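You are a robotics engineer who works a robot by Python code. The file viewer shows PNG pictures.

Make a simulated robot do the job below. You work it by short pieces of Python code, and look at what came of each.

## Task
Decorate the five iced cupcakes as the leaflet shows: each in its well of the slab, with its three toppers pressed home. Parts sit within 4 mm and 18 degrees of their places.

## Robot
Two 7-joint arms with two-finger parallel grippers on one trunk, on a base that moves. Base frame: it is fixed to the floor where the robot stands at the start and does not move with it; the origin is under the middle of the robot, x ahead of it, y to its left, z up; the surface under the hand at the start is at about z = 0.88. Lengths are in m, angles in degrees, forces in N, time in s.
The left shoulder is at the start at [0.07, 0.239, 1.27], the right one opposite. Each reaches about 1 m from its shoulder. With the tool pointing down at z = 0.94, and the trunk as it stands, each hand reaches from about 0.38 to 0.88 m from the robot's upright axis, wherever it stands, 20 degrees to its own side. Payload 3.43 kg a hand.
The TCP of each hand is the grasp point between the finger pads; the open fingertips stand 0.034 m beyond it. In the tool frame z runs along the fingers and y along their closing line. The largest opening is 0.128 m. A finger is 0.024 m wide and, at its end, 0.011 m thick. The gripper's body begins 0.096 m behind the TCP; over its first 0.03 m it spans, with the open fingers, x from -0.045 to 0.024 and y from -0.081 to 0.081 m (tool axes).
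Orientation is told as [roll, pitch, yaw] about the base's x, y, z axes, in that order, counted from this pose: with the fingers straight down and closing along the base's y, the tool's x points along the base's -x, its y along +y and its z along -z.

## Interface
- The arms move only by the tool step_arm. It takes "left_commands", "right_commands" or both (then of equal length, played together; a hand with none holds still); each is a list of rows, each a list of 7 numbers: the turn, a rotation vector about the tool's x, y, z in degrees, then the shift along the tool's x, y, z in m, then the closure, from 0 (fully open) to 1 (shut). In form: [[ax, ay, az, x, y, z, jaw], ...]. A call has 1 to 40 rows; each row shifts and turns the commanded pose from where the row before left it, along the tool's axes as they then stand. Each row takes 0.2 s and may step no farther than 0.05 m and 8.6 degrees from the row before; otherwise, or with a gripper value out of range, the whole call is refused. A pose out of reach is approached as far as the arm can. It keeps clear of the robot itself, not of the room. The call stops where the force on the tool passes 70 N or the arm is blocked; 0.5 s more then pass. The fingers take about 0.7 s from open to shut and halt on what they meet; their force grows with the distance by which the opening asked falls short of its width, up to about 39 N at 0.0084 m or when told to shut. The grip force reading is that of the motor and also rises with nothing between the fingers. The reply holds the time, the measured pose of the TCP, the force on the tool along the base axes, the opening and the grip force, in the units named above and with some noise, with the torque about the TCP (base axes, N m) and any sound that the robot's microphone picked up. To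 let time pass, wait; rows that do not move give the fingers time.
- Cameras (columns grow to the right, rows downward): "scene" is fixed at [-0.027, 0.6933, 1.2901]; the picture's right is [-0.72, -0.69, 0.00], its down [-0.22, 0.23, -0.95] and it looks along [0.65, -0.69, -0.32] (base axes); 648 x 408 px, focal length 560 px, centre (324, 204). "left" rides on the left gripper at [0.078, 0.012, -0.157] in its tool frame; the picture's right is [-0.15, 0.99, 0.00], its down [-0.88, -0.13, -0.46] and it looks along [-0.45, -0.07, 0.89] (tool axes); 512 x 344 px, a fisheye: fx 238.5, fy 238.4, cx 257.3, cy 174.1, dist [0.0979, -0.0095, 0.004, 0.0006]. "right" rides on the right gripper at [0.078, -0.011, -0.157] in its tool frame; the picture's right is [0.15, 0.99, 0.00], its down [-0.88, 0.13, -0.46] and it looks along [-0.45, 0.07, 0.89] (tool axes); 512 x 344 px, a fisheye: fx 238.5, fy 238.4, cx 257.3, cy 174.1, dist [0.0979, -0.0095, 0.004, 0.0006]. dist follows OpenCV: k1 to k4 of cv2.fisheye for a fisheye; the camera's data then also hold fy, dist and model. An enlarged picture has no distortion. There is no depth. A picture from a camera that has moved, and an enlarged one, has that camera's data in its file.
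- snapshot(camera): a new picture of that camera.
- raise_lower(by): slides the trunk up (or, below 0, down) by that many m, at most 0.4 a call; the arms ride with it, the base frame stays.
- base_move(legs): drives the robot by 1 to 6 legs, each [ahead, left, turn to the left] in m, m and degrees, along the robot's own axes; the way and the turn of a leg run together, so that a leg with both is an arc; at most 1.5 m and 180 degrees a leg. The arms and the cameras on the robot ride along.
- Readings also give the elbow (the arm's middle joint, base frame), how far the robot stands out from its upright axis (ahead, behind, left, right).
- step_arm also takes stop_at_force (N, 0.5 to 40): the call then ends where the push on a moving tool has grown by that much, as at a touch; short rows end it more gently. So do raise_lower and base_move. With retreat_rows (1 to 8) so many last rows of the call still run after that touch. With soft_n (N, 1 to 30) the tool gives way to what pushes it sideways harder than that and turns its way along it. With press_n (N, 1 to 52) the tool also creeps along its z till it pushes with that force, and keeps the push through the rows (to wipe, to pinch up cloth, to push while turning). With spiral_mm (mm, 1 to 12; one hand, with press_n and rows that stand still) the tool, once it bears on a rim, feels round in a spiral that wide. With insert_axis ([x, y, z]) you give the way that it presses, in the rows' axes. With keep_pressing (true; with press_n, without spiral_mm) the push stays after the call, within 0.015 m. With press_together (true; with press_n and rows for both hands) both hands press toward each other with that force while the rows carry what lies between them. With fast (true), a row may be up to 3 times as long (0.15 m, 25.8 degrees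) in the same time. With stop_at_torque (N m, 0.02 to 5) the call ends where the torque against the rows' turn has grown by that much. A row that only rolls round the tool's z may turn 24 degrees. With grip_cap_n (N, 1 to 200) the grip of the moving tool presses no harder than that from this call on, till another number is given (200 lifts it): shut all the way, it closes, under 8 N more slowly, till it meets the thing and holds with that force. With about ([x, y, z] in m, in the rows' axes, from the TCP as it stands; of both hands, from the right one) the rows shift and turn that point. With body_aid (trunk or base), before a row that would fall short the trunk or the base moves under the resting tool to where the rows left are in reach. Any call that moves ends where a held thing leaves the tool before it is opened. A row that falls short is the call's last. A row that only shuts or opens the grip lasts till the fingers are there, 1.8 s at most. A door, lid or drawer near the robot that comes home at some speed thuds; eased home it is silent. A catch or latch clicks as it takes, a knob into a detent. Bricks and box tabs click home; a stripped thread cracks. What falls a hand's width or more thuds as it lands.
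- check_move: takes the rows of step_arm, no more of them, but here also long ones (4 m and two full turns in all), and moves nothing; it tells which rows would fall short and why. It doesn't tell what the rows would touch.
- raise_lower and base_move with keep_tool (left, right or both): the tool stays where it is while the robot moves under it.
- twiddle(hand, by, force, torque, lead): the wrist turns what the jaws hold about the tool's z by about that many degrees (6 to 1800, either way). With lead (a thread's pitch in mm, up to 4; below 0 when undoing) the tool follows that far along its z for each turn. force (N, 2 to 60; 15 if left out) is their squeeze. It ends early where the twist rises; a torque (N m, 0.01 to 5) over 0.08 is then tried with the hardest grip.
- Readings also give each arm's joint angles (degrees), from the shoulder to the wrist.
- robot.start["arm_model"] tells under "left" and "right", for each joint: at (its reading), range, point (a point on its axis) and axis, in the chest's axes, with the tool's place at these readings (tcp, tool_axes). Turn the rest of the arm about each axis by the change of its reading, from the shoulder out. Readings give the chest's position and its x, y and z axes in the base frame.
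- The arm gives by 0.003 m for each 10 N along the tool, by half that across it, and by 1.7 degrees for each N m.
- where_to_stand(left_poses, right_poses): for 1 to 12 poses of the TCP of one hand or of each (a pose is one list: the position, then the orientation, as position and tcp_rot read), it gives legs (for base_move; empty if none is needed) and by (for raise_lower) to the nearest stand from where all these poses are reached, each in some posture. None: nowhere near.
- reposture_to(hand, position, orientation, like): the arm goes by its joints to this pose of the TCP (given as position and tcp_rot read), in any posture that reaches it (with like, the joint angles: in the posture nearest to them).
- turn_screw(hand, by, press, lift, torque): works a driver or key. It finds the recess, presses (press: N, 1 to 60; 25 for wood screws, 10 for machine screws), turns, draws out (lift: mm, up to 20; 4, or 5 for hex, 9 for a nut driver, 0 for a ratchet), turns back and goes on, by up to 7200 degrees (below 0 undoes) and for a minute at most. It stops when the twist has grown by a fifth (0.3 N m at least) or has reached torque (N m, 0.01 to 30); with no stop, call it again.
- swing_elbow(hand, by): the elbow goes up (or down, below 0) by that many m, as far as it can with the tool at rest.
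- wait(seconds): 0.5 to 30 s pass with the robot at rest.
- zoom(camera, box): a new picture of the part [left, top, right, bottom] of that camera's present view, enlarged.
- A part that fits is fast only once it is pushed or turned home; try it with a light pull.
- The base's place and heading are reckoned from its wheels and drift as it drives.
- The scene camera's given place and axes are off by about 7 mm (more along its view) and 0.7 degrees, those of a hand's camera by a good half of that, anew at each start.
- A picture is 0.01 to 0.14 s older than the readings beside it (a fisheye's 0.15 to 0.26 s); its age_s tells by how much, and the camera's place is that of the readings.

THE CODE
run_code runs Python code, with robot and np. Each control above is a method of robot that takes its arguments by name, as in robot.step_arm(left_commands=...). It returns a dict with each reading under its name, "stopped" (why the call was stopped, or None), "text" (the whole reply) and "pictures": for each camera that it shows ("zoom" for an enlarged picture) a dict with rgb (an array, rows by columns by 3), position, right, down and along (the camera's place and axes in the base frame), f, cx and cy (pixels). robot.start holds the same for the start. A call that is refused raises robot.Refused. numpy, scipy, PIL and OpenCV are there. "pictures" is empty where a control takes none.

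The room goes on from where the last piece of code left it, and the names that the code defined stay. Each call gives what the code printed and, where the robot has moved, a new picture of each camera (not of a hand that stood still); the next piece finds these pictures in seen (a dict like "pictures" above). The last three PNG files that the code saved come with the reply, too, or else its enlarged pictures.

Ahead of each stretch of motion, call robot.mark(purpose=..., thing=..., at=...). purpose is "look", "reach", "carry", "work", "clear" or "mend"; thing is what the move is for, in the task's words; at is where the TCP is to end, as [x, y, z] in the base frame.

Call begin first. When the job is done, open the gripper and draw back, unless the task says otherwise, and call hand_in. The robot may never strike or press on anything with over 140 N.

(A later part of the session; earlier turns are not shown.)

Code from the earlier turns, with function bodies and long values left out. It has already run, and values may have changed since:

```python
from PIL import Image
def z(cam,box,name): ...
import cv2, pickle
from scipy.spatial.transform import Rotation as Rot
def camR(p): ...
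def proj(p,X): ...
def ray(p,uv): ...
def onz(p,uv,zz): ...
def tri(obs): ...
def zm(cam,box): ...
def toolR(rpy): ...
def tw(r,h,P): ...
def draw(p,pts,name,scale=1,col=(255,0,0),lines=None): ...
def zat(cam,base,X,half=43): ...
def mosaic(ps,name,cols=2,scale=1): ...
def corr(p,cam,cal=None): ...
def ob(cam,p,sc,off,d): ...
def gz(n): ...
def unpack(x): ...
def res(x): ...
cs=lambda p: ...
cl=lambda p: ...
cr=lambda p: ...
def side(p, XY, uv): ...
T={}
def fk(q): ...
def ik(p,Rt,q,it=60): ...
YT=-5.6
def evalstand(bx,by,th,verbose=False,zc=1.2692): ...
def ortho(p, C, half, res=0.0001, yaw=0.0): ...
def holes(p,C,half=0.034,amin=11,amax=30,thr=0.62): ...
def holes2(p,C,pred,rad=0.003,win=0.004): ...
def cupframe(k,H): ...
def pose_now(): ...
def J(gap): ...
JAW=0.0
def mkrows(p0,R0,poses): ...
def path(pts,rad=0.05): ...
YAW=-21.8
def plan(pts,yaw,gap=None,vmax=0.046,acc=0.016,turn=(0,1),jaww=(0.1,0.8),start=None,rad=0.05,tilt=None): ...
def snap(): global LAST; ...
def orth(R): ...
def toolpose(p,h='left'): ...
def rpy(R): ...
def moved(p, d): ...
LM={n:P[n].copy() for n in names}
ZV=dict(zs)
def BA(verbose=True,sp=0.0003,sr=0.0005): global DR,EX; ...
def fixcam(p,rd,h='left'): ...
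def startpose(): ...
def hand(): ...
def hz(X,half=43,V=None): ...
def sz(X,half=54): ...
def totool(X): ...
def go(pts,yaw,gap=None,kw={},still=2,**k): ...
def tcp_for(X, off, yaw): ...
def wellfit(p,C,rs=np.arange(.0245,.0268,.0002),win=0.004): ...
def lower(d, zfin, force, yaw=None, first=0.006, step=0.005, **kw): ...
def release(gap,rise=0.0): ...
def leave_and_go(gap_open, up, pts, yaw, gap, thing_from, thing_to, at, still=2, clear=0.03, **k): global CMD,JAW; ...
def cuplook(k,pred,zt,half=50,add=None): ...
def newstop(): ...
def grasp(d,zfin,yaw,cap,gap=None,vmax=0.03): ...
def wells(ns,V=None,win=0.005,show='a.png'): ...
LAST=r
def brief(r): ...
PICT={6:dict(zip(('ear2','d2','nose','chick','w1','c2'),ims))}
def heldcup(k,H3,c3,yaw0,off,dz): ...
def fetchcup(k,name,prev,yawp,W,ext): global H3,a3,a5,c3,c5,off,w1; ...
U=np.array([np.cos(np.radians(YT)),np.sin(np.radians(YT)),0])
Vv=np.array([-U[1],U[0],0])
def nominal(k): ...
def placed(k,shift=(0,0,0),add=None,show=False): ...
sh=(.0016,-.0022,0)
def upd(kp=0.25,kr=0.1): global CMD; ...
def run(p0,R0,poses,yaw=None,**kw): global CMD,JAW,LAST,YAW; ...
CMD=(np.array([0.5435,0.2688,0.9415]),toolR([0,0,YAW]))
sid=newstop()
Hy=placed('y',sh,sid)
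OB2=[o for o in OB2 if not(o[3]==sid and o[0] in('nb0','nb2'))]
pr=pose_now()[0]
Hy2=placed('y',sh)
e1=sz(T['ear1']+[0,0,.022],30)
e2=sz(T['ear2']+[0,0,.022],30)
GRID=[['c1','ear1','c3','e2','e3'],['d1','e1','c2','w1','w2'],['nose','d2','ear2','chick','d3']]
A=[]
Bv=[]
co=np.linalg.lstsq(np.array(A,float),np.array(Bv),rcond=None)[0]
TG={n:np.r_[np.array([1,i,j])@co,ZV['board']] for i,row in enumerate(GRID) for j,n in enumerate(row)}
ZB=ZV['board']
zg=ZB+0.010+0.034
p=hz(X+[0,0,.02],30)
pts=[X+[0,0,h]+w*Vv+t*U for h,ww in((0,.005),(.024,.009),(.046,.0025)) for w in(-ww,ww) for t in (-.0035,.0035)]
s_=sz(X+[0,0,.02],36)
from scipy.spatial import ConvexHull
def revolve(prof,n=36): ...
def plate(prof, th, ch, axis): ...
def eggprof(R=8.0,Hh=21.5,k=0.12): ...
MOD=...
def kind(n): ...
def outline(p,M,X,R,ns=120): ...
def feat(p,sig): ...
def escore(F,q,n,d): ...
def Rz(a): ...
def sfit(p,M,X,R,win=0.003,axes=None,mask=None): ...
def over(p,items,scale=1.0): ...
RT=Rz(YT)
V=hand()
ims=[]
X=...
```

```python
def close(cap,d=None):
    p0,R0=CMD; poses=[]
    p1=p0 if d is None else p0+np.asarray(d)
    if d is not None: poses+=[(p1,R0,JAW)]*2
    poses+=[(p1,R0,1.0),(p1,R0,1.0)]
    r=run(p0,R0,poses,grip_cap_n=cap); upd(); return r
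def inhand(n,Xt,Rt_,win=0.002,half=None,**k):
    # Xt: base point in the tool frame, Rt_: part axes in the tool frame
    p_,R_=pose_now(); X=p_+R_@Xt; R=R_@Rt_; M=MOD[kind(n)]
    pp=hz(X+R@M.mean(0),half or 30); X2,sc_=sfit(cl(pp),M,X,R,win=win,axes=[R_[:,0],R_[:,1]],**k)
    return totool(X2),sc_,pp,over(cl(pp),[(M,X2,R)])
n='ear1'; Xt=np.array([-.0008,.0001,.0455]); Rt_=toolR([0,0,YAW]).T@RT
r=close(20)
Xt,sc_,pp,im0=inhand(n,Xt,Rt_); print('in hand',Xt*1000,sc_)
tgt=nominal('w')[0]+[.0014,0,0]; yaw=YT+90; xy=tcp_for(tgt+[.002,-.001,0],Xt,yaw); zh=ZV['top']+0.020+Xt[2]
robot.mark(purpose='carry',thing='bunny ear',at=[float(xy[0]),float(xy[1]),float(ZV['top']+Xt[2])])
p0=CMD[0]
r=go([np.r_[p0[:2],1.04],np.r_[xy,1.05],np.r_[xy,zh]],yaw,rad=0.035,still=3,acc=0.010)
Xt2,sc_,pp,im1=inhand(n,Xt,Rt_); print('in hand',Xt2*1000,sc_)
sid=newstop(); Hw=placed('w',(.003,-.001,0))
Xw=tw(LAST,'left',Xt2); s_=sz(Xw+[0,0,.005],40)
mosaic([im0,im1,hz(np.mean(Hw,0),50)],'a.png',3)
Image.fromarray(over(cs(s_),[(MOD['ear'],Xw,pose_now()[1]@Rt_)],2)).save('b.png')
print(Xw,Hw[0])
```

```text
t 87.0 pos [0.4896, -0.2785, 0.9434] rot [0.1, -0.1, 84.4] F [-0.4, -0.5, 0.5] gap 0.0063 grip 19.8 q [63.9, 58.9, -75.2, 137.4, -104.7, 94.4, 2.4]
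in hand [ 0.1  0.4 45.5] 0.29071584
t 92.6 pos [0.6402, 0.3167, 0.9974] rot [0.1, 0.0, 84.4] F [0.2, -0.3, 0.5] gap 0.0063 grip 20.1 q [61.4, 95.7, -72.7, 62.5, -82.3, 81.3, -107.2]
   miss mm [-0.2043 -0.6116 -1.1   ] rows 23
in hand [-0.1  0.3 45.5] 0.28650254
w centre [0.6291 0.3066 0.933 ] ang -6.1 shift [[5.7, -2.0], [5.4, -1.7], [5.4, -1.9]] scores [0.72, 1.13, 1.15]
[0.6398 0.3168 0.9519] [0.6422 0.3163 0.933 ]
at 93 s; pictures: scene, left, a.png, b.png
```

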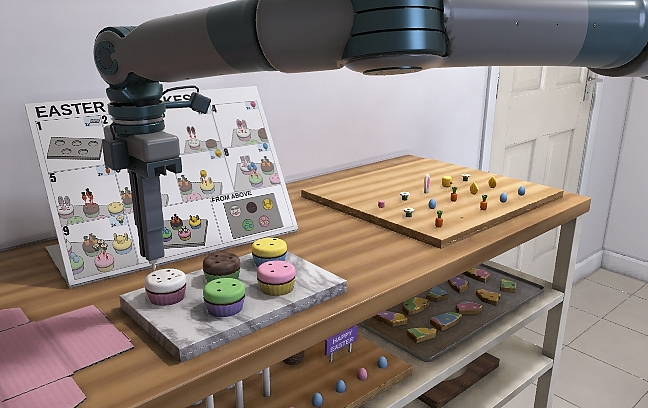

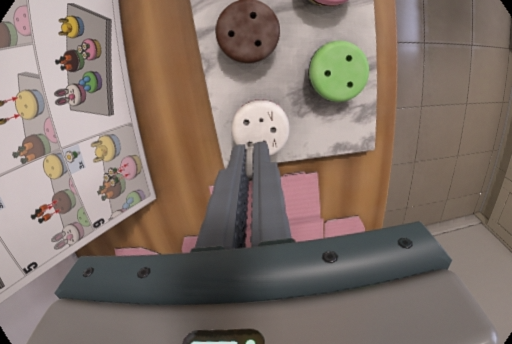

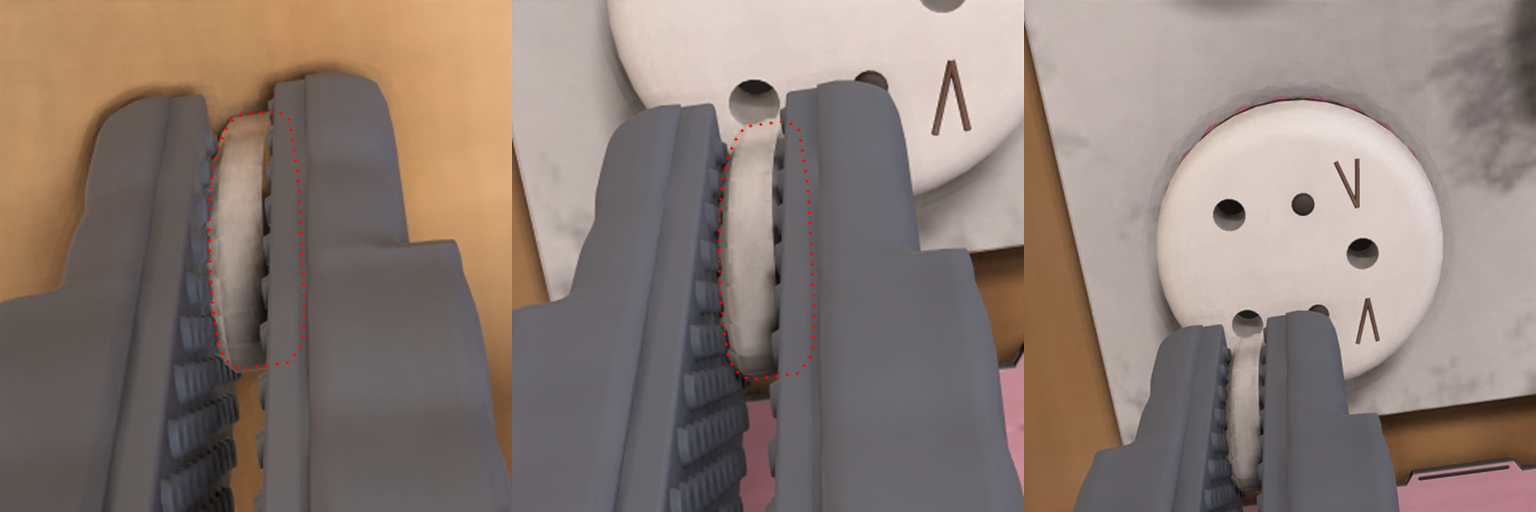

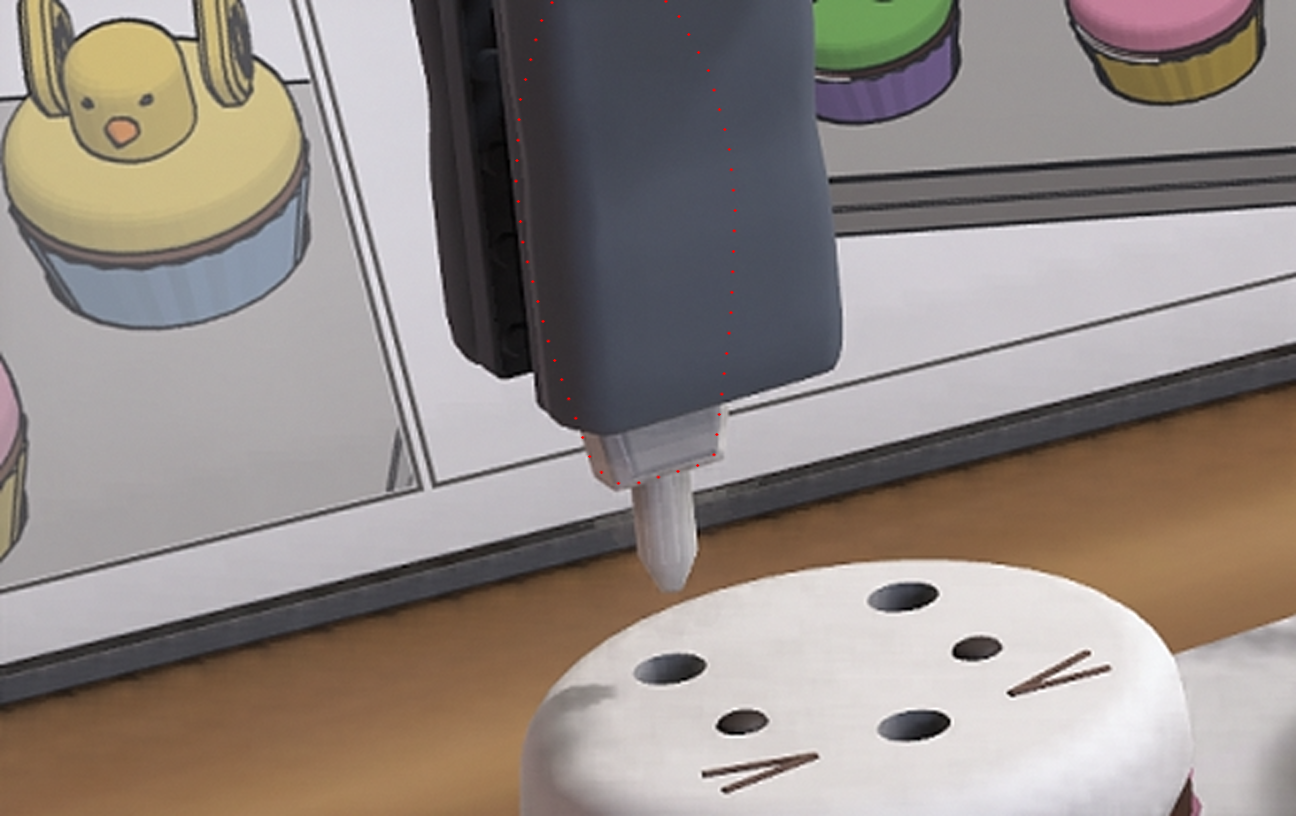

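```python
PIN=0.0115
MOD['pin']=revolve([(2.6,0),(2.6,-8.5),(1.1,-11.5)],16)
HOLE={'w':Hw-[.004,-.001,0]}
def holeshift(k,use,sh0=(.004,-.001,0),win=0.005,p=None):
    pred=HOLE[k]+np.array(sh0); p=p or hz(pred.mean(0),45)
    hs=holes2(cl(p),[0,0,ZV['top']],pred,win=win); D=np.array([X for X,_ in hs])-HOLE[k]
    print('  holes',np.round(D[:,:2]*1000,1).tolist(),[round(s_,2) for _,s_ in hs])
    return D[list(use)].mean(0)*[1,1,0],p
def nudge(d,still=3,n=2,yaw=None):
    p0,R0=CMD; d=np.asarray(d,float); R1=R0 if yaw is None else toolR([0,0,yaw])
    poses=[(p0+d*f,R1,JAW) for f in np.arange(1,n+1)/n]+[(p0+d,R1,JAW)]*still
    r=run(p0,R0,poses,yaw); return r
d=Hw[0]-Xw
r=nudge([d[0]-.0004,d[1]+.0002,-.004])
shf,p=holeshift('w',(1,2)); Xw=tw(LAST,'left',Xt2); d=HOLE['w'][0]+shf-Xw; print('d',d*1000)
s_=sz(Xw+[0,0,-.005],30)
mosaic([p,over(cs(s_),[(MOD['pin'],Xw-shf,np.eye(3))])],'a.png',2)
```

```text
t 93.6 pos [0.6413, 0.3173, 0.9938] rot [0.1, 0.0, 84.4] F [0.7, -0.4, -0.5] gap 0.0063 grip 20.5 q [61.1, 95.2, -72.9, 61.8, -82.2, 81.0, -107.5]
  holes [[2.4, 0.2], [2.6, 0.1], [2.4, 0.1]] [0.54, 0.98, 0.98]
d [ -0.1857   0.0146 -15.3006]
at 94 s; pictures: scene, left, a.png
```

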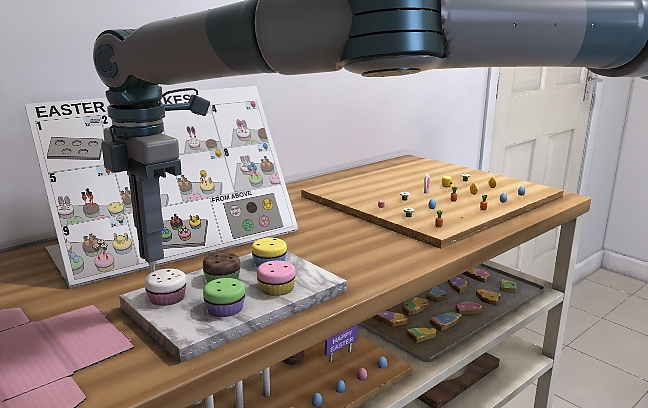

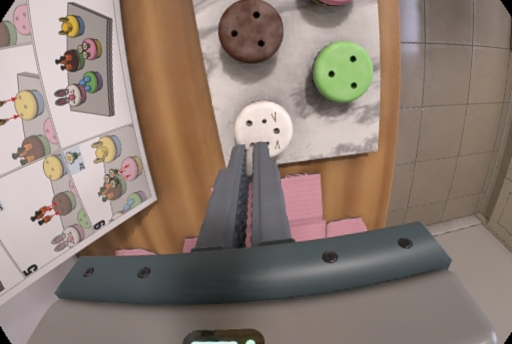

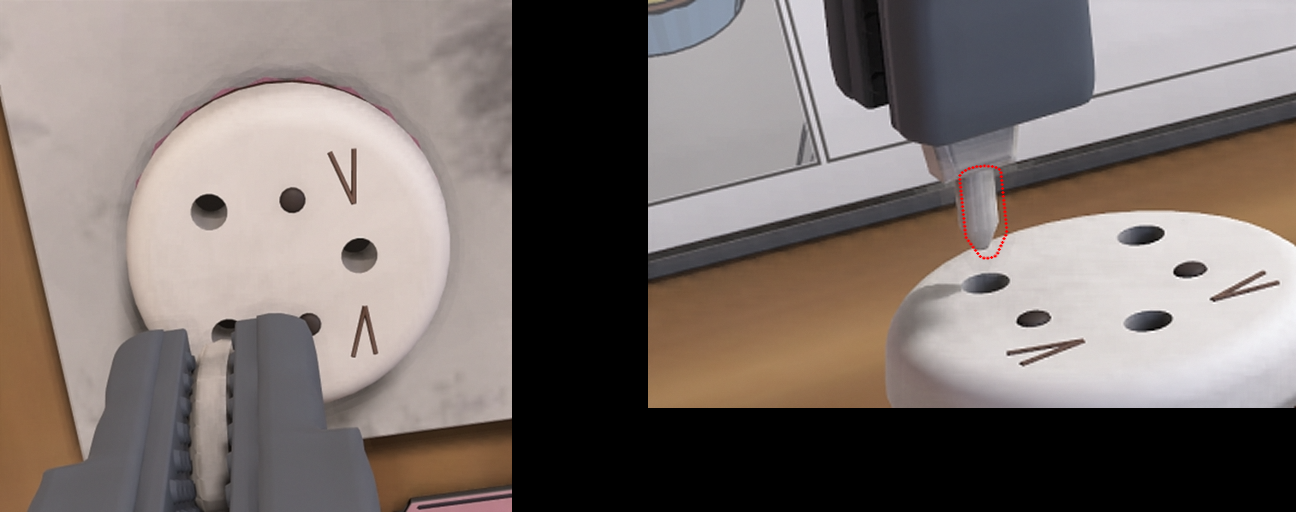

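```python
def sink(depth,force,d=(0,0),step=0.004,**kw):
    p0,R0=CMD; n=max(2,int(np.ceil(depth/step)))
    poses=[(p0+[d[0],d[1],-depth*f],R0,JAW) for f in np.arange(1,n+1)/n]
    return run(p0,R0,poses,stop_at_force=force,**kw)
z0=pose_now()[0][2]
r=sink(0.0185,6)
print('sank',(z0-pose_now()[0][2])*1000)
Xw=tw(LAST,'left',Xt2); s_=sz(Xw,30)
Image.fromarray(s_['rgb']).save('a.png')
```

```text
t 95.1 pos [0.6412, 0.3176, 0.9772] rot [0.1, 0.1, 84.4] F [0.3, 1.0, 4.2] gap 0.0063 grip 20.1 q [59.8, 94.8, -74.5, 61.5, -80.8, 78.3, -107.7]
   >> heard: snap
sank 16.60000000000006
at 95 s; pictures: scene, left, a.png
```

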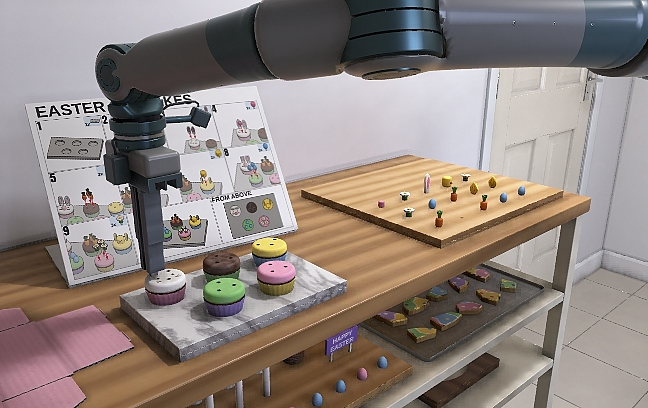

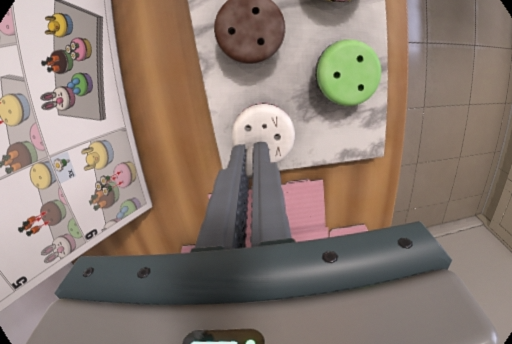

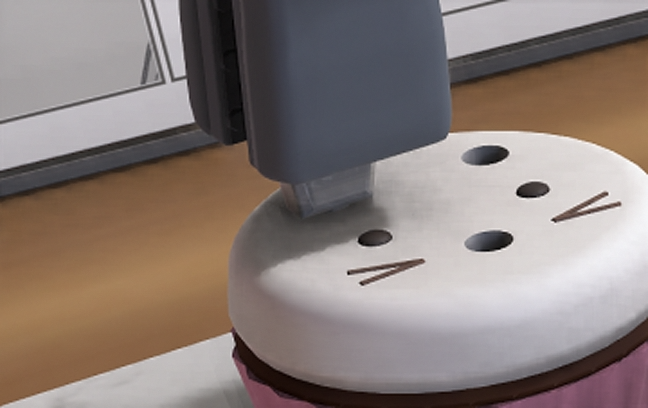

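```python
robot.mark(purpose='work',thing='bunny ear',at=[float(x) for x in CMD[0]])
before=s_
r=nudge([0,0,-.002],still=2,n=1)
s_=sz(Xw,30); mosaic([before,s_],'a.png',2)
```

```text
t 95.8 pos [0.6412, 0.3175, 0.9772] rot [0.1, 0.0, 84.4] F [1.1, 1.4, 7.0] gap 0.0063 grip 20.3 q [59.7, 94.7, -74.5, 61.3, -80.8, 78.3, -107.8]
at 96 s; pictures: scene, a.png
```

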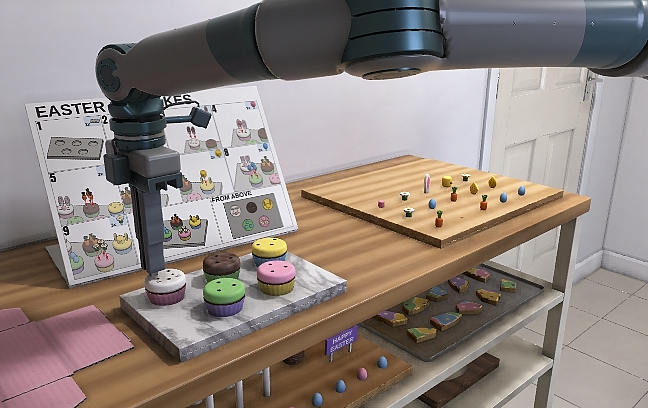

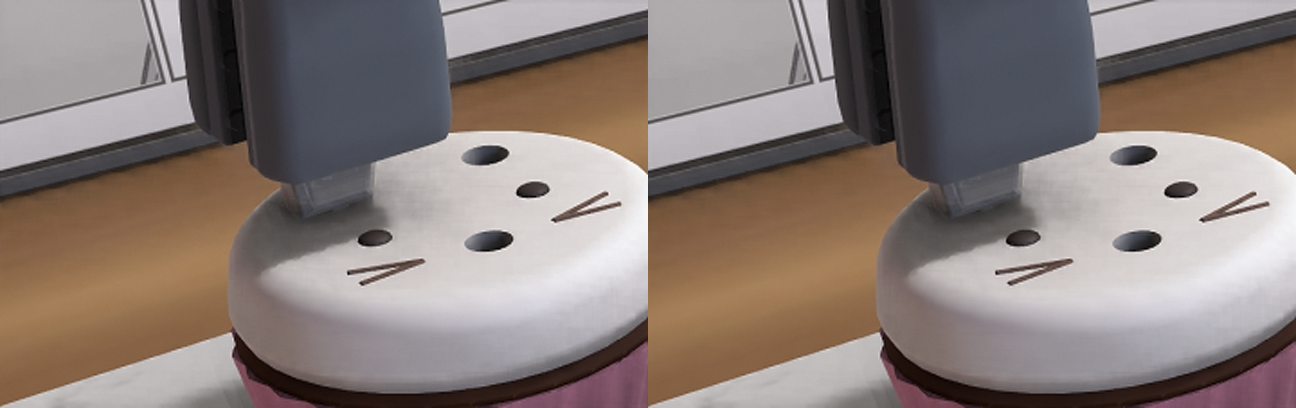

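```python
BOFF=np.array([.0008,.0003,0])
def leave_topper(gap_open,clear,name):
    global CMD
    p0,R0=CMD; Fz=max(0,LAST['left_contact_force'][2]); p1=p0+[0,0,min(Fz*0.0004,0.004)]; j=J(gap_open)
    robot.mark(purpose='clear',thing=name,at=[float(p0[0]),float(p0[1]),float(p1[2]+clear)])
    n=max(2,int(np.ceil(clear/0.014)))
    poses=[(p1,R0,JAW),(p1,R0,j)]+[(p1+[0,0,clear*f],R0,j) for f in (np.arange(1,n+1)/n)**1.4]
    return run(p0,R0,poses)
def reach_topper(n,name,yaw,offx,tipz,gap,up=1.035):
    global Xt,Rt_,CUR,OFFX
    CUR=n; OFFX=offx
    xy=tcp_for(TG[n]+BOFF,[offx,0],yaw); zg=ZB+tipz+0.034; p0=CMD[0]
    robot.mark(purpose='reach',thing=name,at=[float(xy[0]),float(xy[1]),float(zg)])
    go([np.r_[p0[:2],max(up,p0[2]+0.025)],np.r_[xy,1.025],np.r_[xy,zg]],yaw,gap,turn=(0.08,0.8),jaww=(0.15,0.7),still=3,rad=0.035,acc=0.012)
    return look_topper(n)
def look_topper(n):
    global Xt,Rt_
    M=MOD[kind(n)]; pp=hz(TG[n]+RT@M.mean(0),30); X,sc_=sfit(cl(pp),M,TG[n]+BOFF,RT,win=0.004)
    Xt=totool(X); Rt_=toolR([0,0,YAW]).T@RT
    print(n,'off grid',(X-TG[n])*1000,'in tool',Xt*1000,'score',round(sc_,2))
    return over(cl(pp),[(M,X,RT)])
leave_topper(0.016,0.042,'bunny ear')
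im=reach_topper('ear2','bunny ear',YT+90,-.0045,0.010,0.024)
s_=sz(nominal('w')[1]+[0,0,.015],42)
mosaic([im,s_],'a.png',2)
```

```text
t 97.6 pos [0.6441, 0.3181, 1.0174] rot [0.1, 0.1, 84.4] F [0.6, 0.1, 0.0] gap 0.0159 grip 0.0 q [61.6, 95.5, -69.1, 61.8, -84.2, 84.6, -107.2]
t 103.0 pos [0.6345, -0.373, 0.9414] rot [0.1, 0.0, 84.5] F [0.0, 0.6, -0.9] gap 0.0237 grip 0.1 q [68.1, 43.9, -73.6, 107.0, -104.8, 95.3, -13.5]
   miss mm [3.8485 0.1163 0.1379] rows 23
ear2 off grid [ 2.3 -0.2  0. ] in tool [-3.6614  2.1938 44.1418] score 0.55
at 103 s; pictures: scene, left, a.png
```

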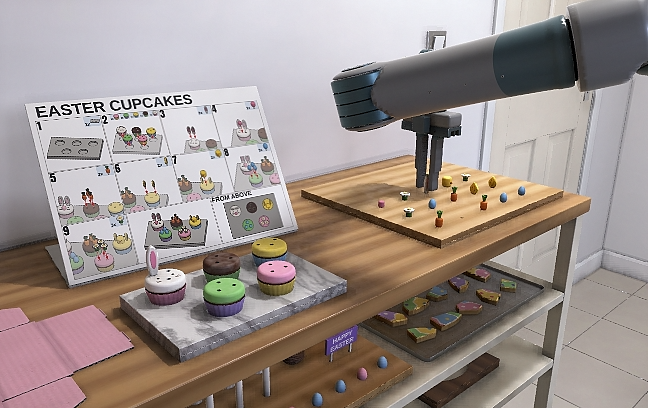

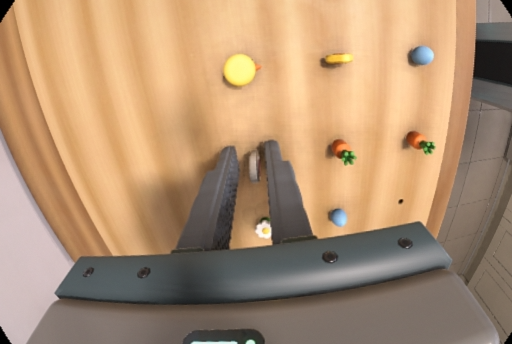

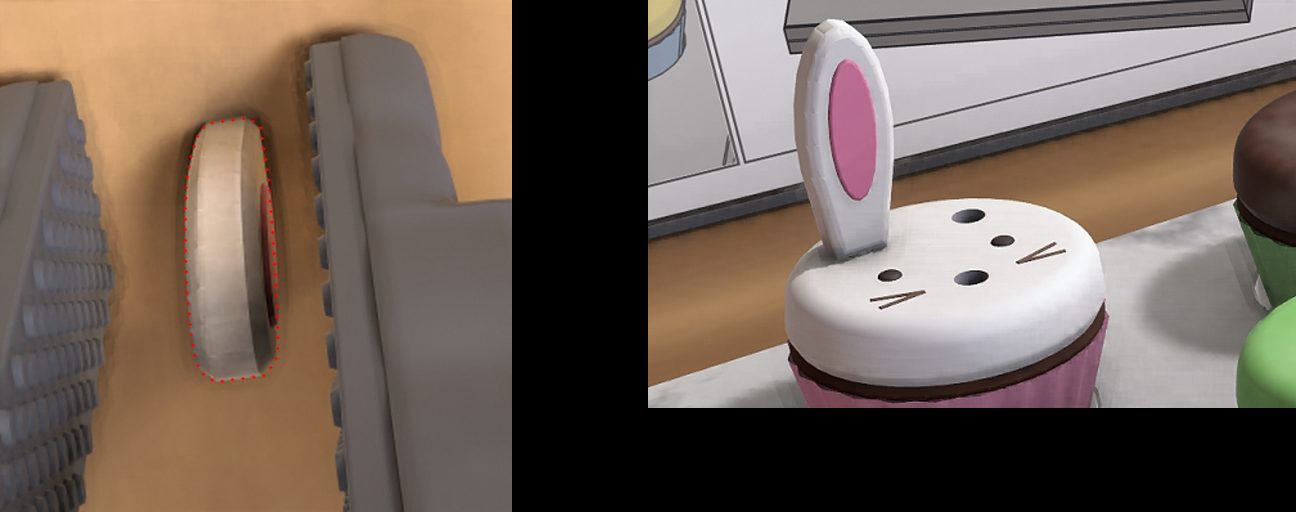

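```python
SOFF={'w':np.array([.004,-.001,0])}
def grip_topper(cap=20,tol=0.0005):
    global Xt,IM0
    e=np.array([Xt[0]-OFFX,Xt[1],0]); 
    if abs(e[0])<0.001: e[0]=0
    if np.linalg.norm(e)>tol:
        d=CMD[1]@e; close(cap,d*[1,1,0]); Xt=Xt-e
    else: close(cap)
    Xt[1]=0
    Xt,sc_,pp,IM0=inhand(CUR,Xt,Rt_); print('in hand',Xt*1000,round(sc_,2))
def carry_topper(name,k,i,yaw,bias=(0,0,0),hov=0.016,up=1.045,via=[]):
    global TK,TI
    TK,TI=k,i
    tgt=HOLE[k][i]+SOFF.get(k,np.array([.0025,-.001,0])); xy=tcp_for(tgt+bias,Xt,yaw); xf=tcp_for(tgt,Xt,yaw)
    robot.mark(purpose='carry',thing=name,at=[float(xf[0]),float(xf[1]),float(ZV['top']+Xt[2])])
    p0=CMD[0]; top=max(up,ZV['top']+Xt[2]+0.07)
    go([np.r_[p0[:2],up]]+via+[np.r_[xy,top],np.r_[xy,ZV['top']+hov+Xt[2]]],yaw,rad=0.035,still=3,acc=0.010,turn=(0.08,0.85))
def measure(use,refit=True,name='a.png'):
    global Xt,SHF
    ims=[]
    if refit:
        X2,sc_,pp,im1=inhand(CUR,Xt,Rt_); print('in hand',X2*1000,round(sc_,2)); ims.append(im1)
        if np.linalg.norm(X2-Xt)<0.0015: Xt=X2
        else: print('  !! moved in hand?')
    SHF,p=holeshift(TK,use,SOFF.get(TK,np.array([.0025,-.001,0]))); Xw=tw(LAST,'left',Xt); H=HOLE[TK][TI]+SHF; d=H-Xw; print('d',d*1000)
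    ring=revolve([(3,0),(3,0.01)],24)
    ims.append(over(cl(p),[(ring,h+SHF,np.eye(3),(0,255,0)) for h in HOLE[TK]]))
    s_=sz(HOLE[TK][TI]+[0,0,.012],30)
    ims.append(over(cs(s_),[(MOD['pin'],Xw-SHF,np.eye(3)),(ring,H-SHF,np.eye(3),(0,255,0))])[:,80:592])
    mosaic(ims,name,3); return d
grip_topper()
carry_topper('bunny ear','w',2,YT+90,bias=-.001*Vv)
d=measure((1,))
```

```text
t 105.1 pos [0.6306, -0.372, 0.9413] rot [0.2, -0.3, 84.4] F [-0.3, -0.5, 2.0] gap 0.0063 grip 20.7 q [68.1, 43.9, -73.6, 107.4, -104.7, 95.5, -13.1]
in hand [-1.7614  0.6    44.1418] 0.32
t 110.7 pos [0.639, 0.2929, 0.989] rot [-0.1, 0.1, 84.3] F [-0.1, -0.1, 0.8] gap 0.0063 grip 19.7 q [58.9, 96.9, -71.4, 68.1, -81.9, 79.9, -102.6]
   miss mm [-1.2273  1.2007 -4.1418] rows 24
in hand [-3.4614  0.4    44.1418] 0.27
  !! moved in hand?
  holes [[4.1, -4.5], [3.6, -1.0], [3.2, -1.5]] [0.08, 0.81, 0.34]
d [  0.8027  -0.0718 -11.8542]
at 111 s; pictures: scene, left, a.png
```

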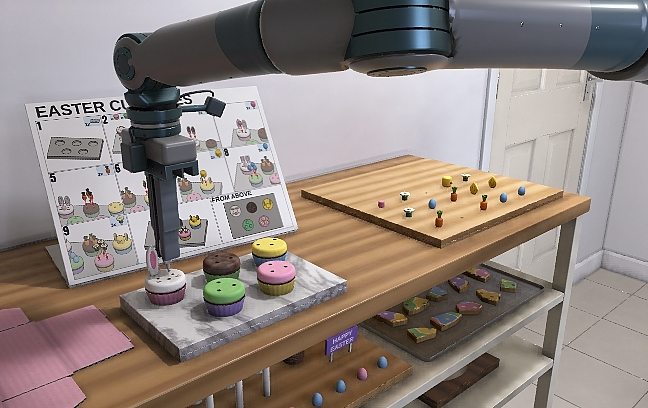

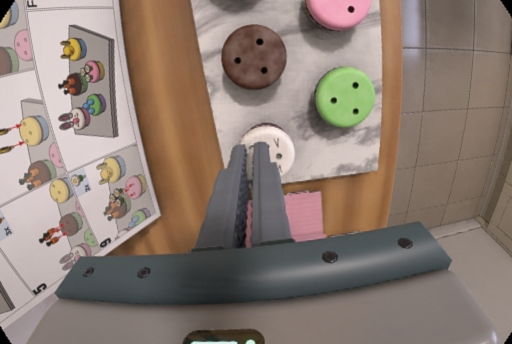

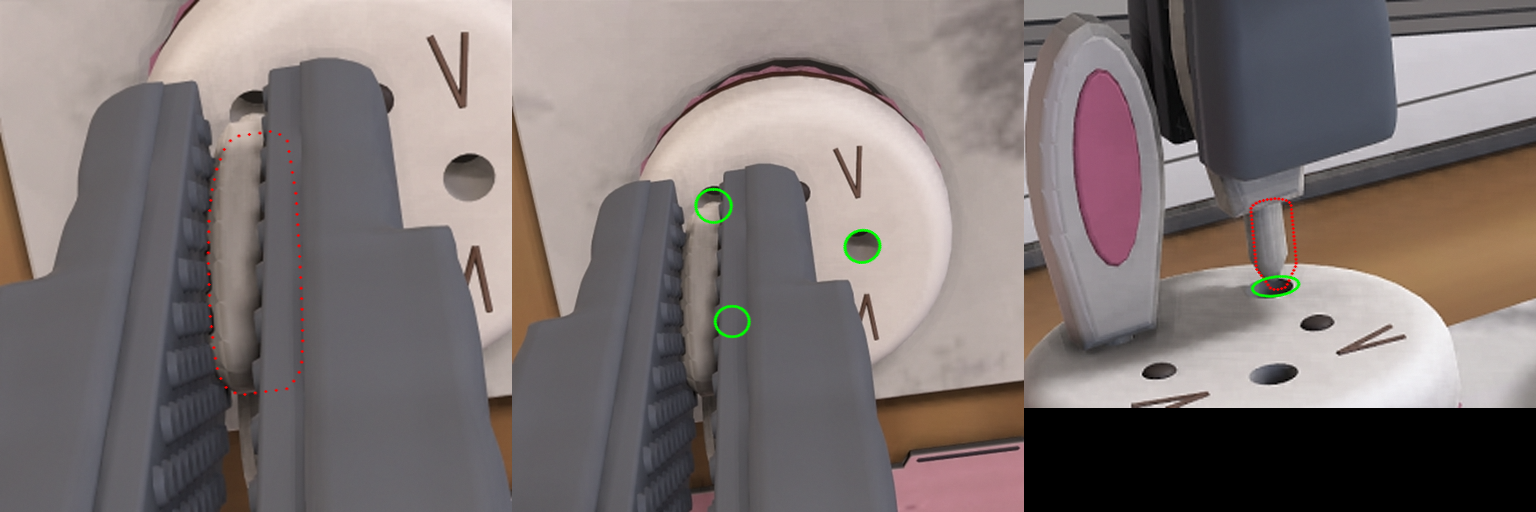

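```python
KP=np.diag([.002**2]*3+[np.radians(.15)**2]*3); KPOS=CMD[0].copy()
def skew(v): return np.array([[0,-v[2],v[1]],[v[2],0,-v[0]],[-v[1],v[0],0]])
def upd():
    global CMD,KP,KPOS
    p,R=pose_now(); F=np.eye(6); F[:3,3:]=-skew(CMD[0]-KPOS)
    KP=F@KP@F.T+np.diag([.0003**2]*3+[np.radians(.01)**2]*3)
    y=np.r_[p-CMD[0],Rot.from_matrix(R@CMD[1].T).as_rotvec()]
    Rn=np.diag([.0013**2,.0013**2,.0009**2]+[np.radians(.18)**2]*3)
    K=KP@np.linalg.inv(KP+Rn); x=K@y; KP=(np.eye(6)-K)@KP
    CMD=(CMD[0]+x[:3],Rot.from_rotvec(x[3:]).as_matrix()@CMD[1]); KPOS=CMD[0].copy()
    print('   filter',np.round(x[:3]*1000,1),np.round(np.degrees(x[3:]),2))
def insert(d,force=7,extra=0.005,gain=1.0):
    global KP
    z0=pose_now()[0][2]; p0,R0=CMD; depth=-d[2]+extra; dd=np.array([d[0]*gain,d[1]*gain,0])
    free=max(-d[2]-PIN-0.001,0.0005)
    n=max(2,int(np.ceil((depth-free)/0.004)))
    poses=[(p0+dd+[0,0,-free*0.3],R0,JAW),(p0+dd+[0,0,-free],R0,JAW)]+[(p0+dd+[0,0,-z_],R0,JAW) for z_ in np.linspace(free,depth,n+1)[1:]]
    r=run(p0,R0,poses,stop_at_force=force)
    if r['stopped']: KP[2,2]+=.001**2
    print('sank',round((z0-pose_now()[0][2])*1000,1),'expected',round(-d[2]*1000,1))
    Xw=tw(LAST,'left',Xt); s_=sz(HOLE[TK][TI]+[0,0,.012],30); p=hz(Xw+[0,0,.005],36)
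    mosaic([p,s_],'a.png',2); return r
upd()
r=insert(d,gain=0.6)
```

```text
filter [-0.7  0.6 -2.6] [-0.04 -0.03 -0.04]
t 112.6 pos [0.6387, 0.2916, 0.9767] rot [-0.3, -0.2, 84.4] F [1.0, 1.2, 3.6] gap 0.0063 grip 20.9 q [57.9, 96.8, -72.7, 68.7, -81.2, 77.4, -102.2]
   >> heard: snap
sank 12.3 expected 11.9
at 113 s; pictures: scene, left, a.png
```

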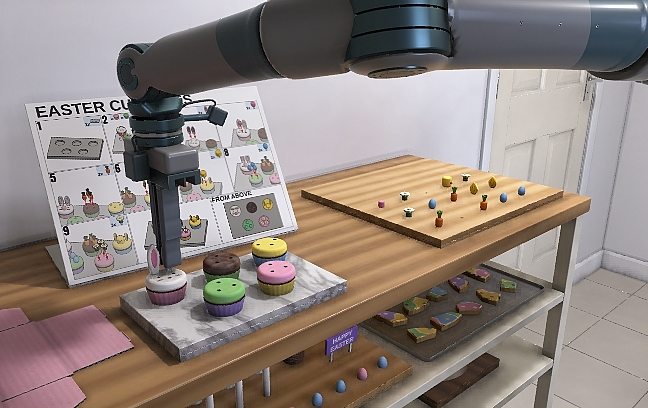

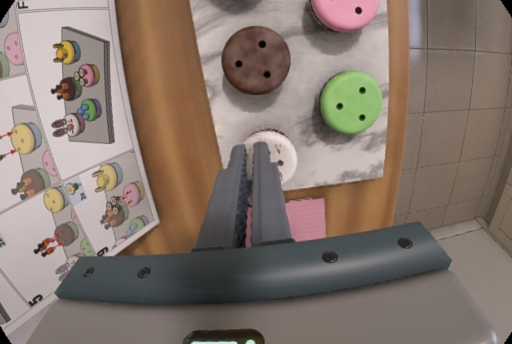

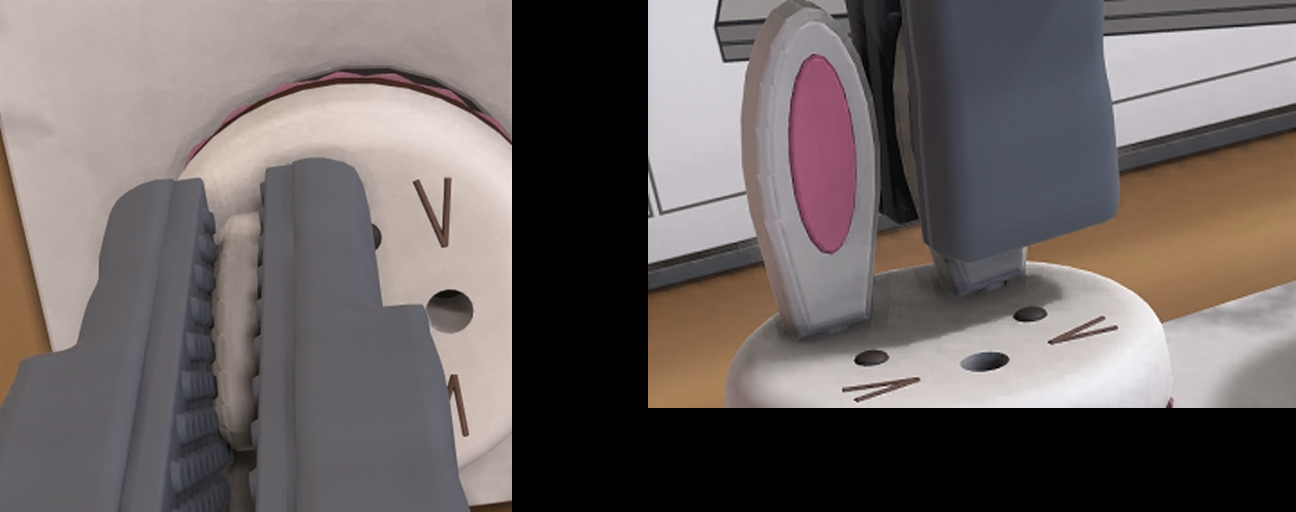

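```python
leave_topper(0.016,0.042,'bunny ear')
im=reach_topper('nose','bunny nose',YT+90,.003,0.004,0.030)
s_=sz(nominal('w')[1]+[0,0,.015],42)
s2=sz(TG['nose']+[0,0,.01],30); g=LAST['left_finger_gap']/2
mosaic([im,np.array(draw(cs(s2),[tw(LAST,'left',[x,y,.034]) for x in(-.012,.012) for y in (-g-.001,g+.001)],None))[:,80:592],s_['rgb'][:,60:572]],'a.png',3)
```

```text
t 114.0 pos [0.6394, 0.2914, 1.0173] rot [0.0, -0.1, 84.4] F [-0.2, 0.3, 0.2] gap 0.016 grip 0.1 q [59.4, 97.5, -67.3, 69.0, -83.6, 84.1, -101.8]
t 118.7 pos [0.649, -0.2206, 0.9372] rot [0.0, 0.0, 84.6] F [0.9, -0.5, -0.7] gap 0.0302 grip 0.0 q [59.6, 61.9, -64.8, 111.0, -103.8, 92.7, -27.9]
   miss mm [ 2.9105 -4.2394  1.9379] rows 19
   filter [ 1.8 -1.9  1.3] [-0.08 -0.01  0.11]
nose off grid [ 2.4 -0.4  0. ] in tool [-0.4004  1.6482 39.9379] score 0.62
at 119 s; pictures: scene, left, a.png
```

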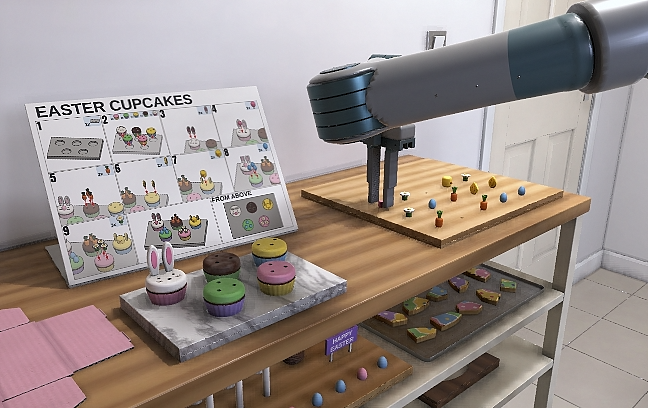

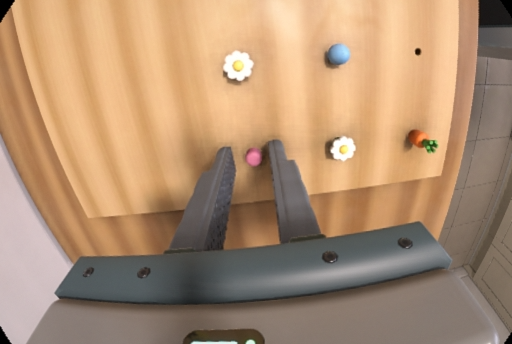

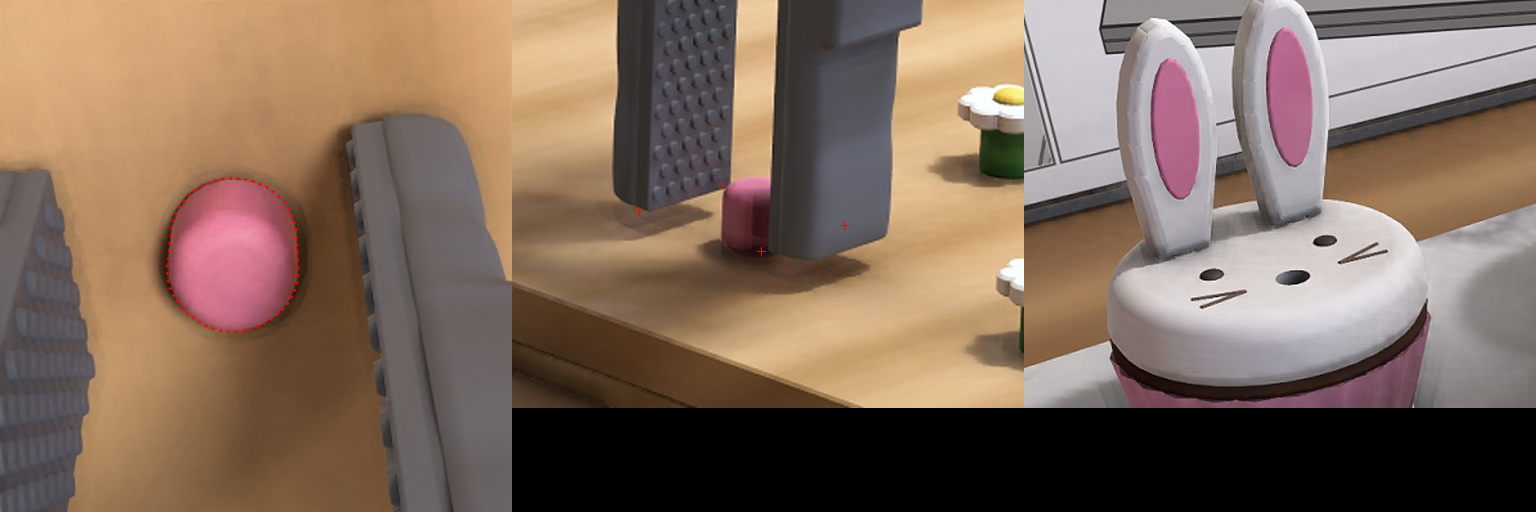

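```python
def grip_topper(cap=20,tipz=None,xtol=0.001):
    global Xt,IM0
    e=np.array([Xt[0]-OFFX,Xt[1],0 if tipz is None else Xt[2]-0.034-tipz])
    if abs(e[0])<xtol: e[0]=0
    if abs(e[2])<0.001: e[2]=0
    if np.linalg.norm(e)>0.0006: close(cap,toolR([0,0,YAW])@e); Xt=Xt-e
    else: close(cap)
    Xt[1]=0; Xt[2]=0.5*(Xt[2]+LAST['left_position'][2]-ZB)
    Xt,sc_,pp,IM0=inhand(CUR,Xt,Rt_,win=0.003); print('in hand',Xt*1000,round(sc_,2))
BOFF=np.array([.0018,0,0]); OFFX=0.0015
grip_topper(tipz=0.004)
Image.fromarray(IM0).save('b.png')
carry_topper('bunny nose','w',1,YT+180,bias=-.001*U,hov=0.019)
d=measure((1,))
```

```text
t 120.9 pos [0.6461, -0.2181, 0.9357] rot [0.2, 0.1, 84.6] F [0.0, 0.1, 0.0] gap 0.012 grip 14.9 q [59.3, 62.2, -64.9, 111.2, -103.7, 92.6, -28.0]
   filter [-0.1 -0.6  0.5] [-0.02  0.05  0.01]
in hand [ 2.6    0.1   38.219] 0.5
t 126.2 pos [0.6147, 0.31, 0.9911] rot [0.0, 0.0, 174.2] F [0.4, -0.1, -0.5] gap 0.0119 grip 19.3 q [53.5, 100.4, -71.3, 69.7, -77.9, 75.9, -15.0]
   miss mm [1.1855 1.6535 0.881 ] rows 22
   filter [0.5 0.5 0.4] [ 0.02  0.   -0.04]
in hand [ 2.6    0.1   38.219] 0.49
  holes [[9.0, -4.0], [4.0, -2.0], [5.6, -2.5]] [0.15, 0.51, 0.2]
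d [ -0.139   -2.6921 -19.881 ]
at 126 s; pictures: scene, left, b.png, a.png
```

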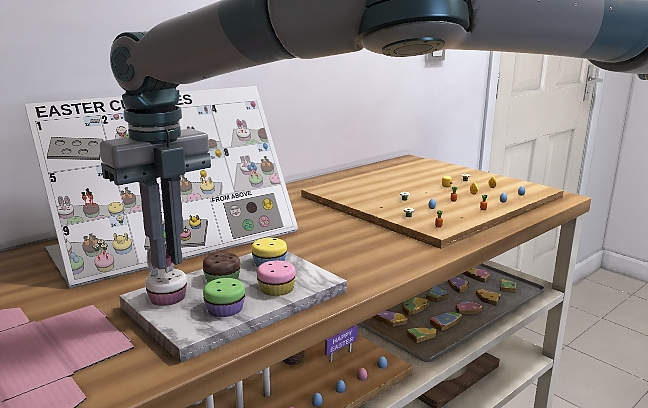

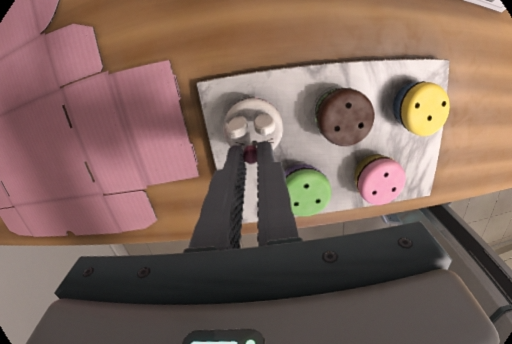

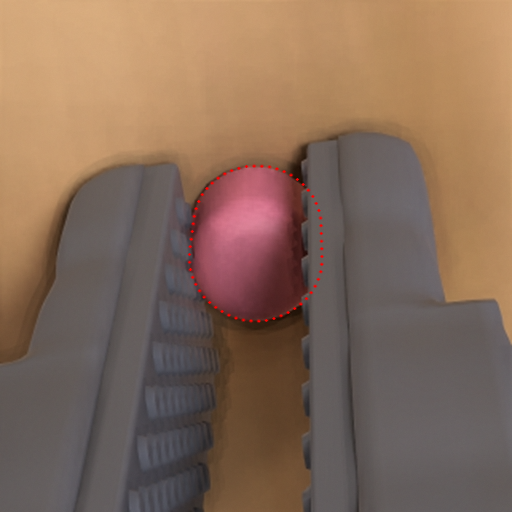

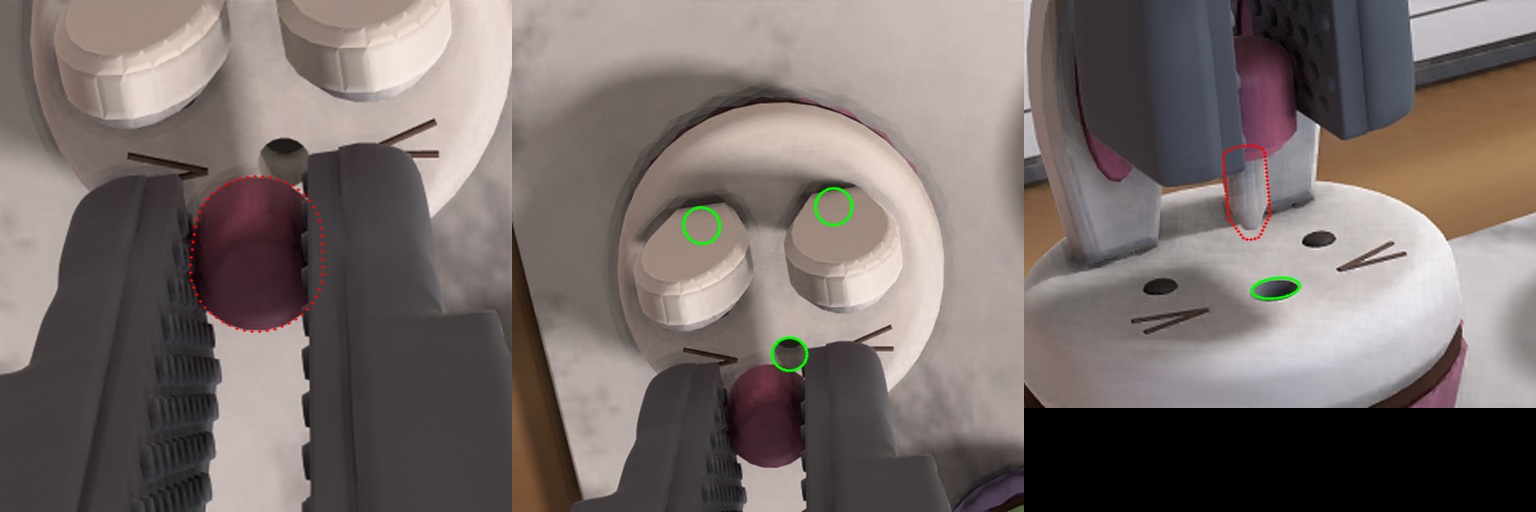

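```python
MOD['pin']=revolve([(2.6,0),(2.6,-7.7),(1.1,-10.7)],16); PIN=0.011
for k in 'bygp':
    H=placed(k,(.003,-.002,0)); HOLE[k]=H-[.003,-.002,0]
# tie them to the scene camera's view
for k in 'bygp':
    s_=sz(HOLE[k].mean(0),30); hs=holes2(cs(s_),[0,0,ZV['top']],HOLE[k],win=0.004); D=np.array([X for X,_ in hs])-HOLE[k]
    print(k,np.round(D[:,:2]*1000,1).tolist(),[round(s,2) for _,s in hs])
    ok=[i for i in range(3) if hs[i][1]>0.5]; HOLE[k]=HOLE[k]+np.median(D[ok],0)*[1,1,0]
def approach(d,use,hov=0.0145,tol=0.0012):
    if np.hypot(d[0],d[1])>tol:
        nudge([d[0]*0.85,d[1]*0.85,min(0,d[2]+hov)],still=3); d=measure(use,refit=False,name='b.png')
    return d
d=approach(d,(1,))
if np.hypot(d[0],d[1])<0.0013: r=insert(d,gain=0.6)
```

```text
b centre [0.6187 0.2156 0.933 ] ang -4.8 shift [[4.2, -2.5], [4.2, -2.3], [4.1, -2.5]] scores [1.01, 1.06, 1.94]
y centre [0.6107 0.1261 0.933 ] ang -5.7 shift [[4.1, -2.5], [4.1, -2.5], [4.2, -2.5]] scores [1.29, 1.45, 1.42]
g centre [0.5447 0.2682 0.933 ] ang -6.1 shift [[5.0, -3.6], [5.0, -3.5], [4.8, -3.5]] scores [1.62, 1.58, 1.62]
p centre [0.536  0.1798 0.933 ] ang -5.3 shift [[4.4, -2.0], [4.3, -2.2], [4.4, -2.2]] scores [1.41, 1.45, 1.3]
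b [[-1.0, 0.5], [-1.0, 0.5], [-0.9, 0.5]] [1.26, 1.41, 1.39]
y [[-0.7, 0.5], [-0.6, 0.5], [-0.6, 0.5]] [1.1, 1.19, 1.1]
g [[-1.0, 0.4], [-1.0, 0.3], [-0.9, 0.3]] [1.31, 1.21, 1.37]
p [[-0.8, 0.3], [-0.8, 0.3], [-0.7, 0.3]] [1.19, 1.19, 1.24]
t 127.3 pos [0.6127, 0.3071, 0.9867] rot [0.0, 0.0, 174.2] F [-0.6, -0.1, 0.1] gap 0.0119 grip 19.0 q [53.2, 100.4, -71.9, 70.3, -77.6, 75.0, -14.6]
  holes [[8.9, -3.9], [3.2, -1.4], [4.8, -2.0]] [0.22, 0.52, 0.2]
d [  1.061    0.8079 -15.481 ]
at 127 s; pictures: scene, left, b.png
```

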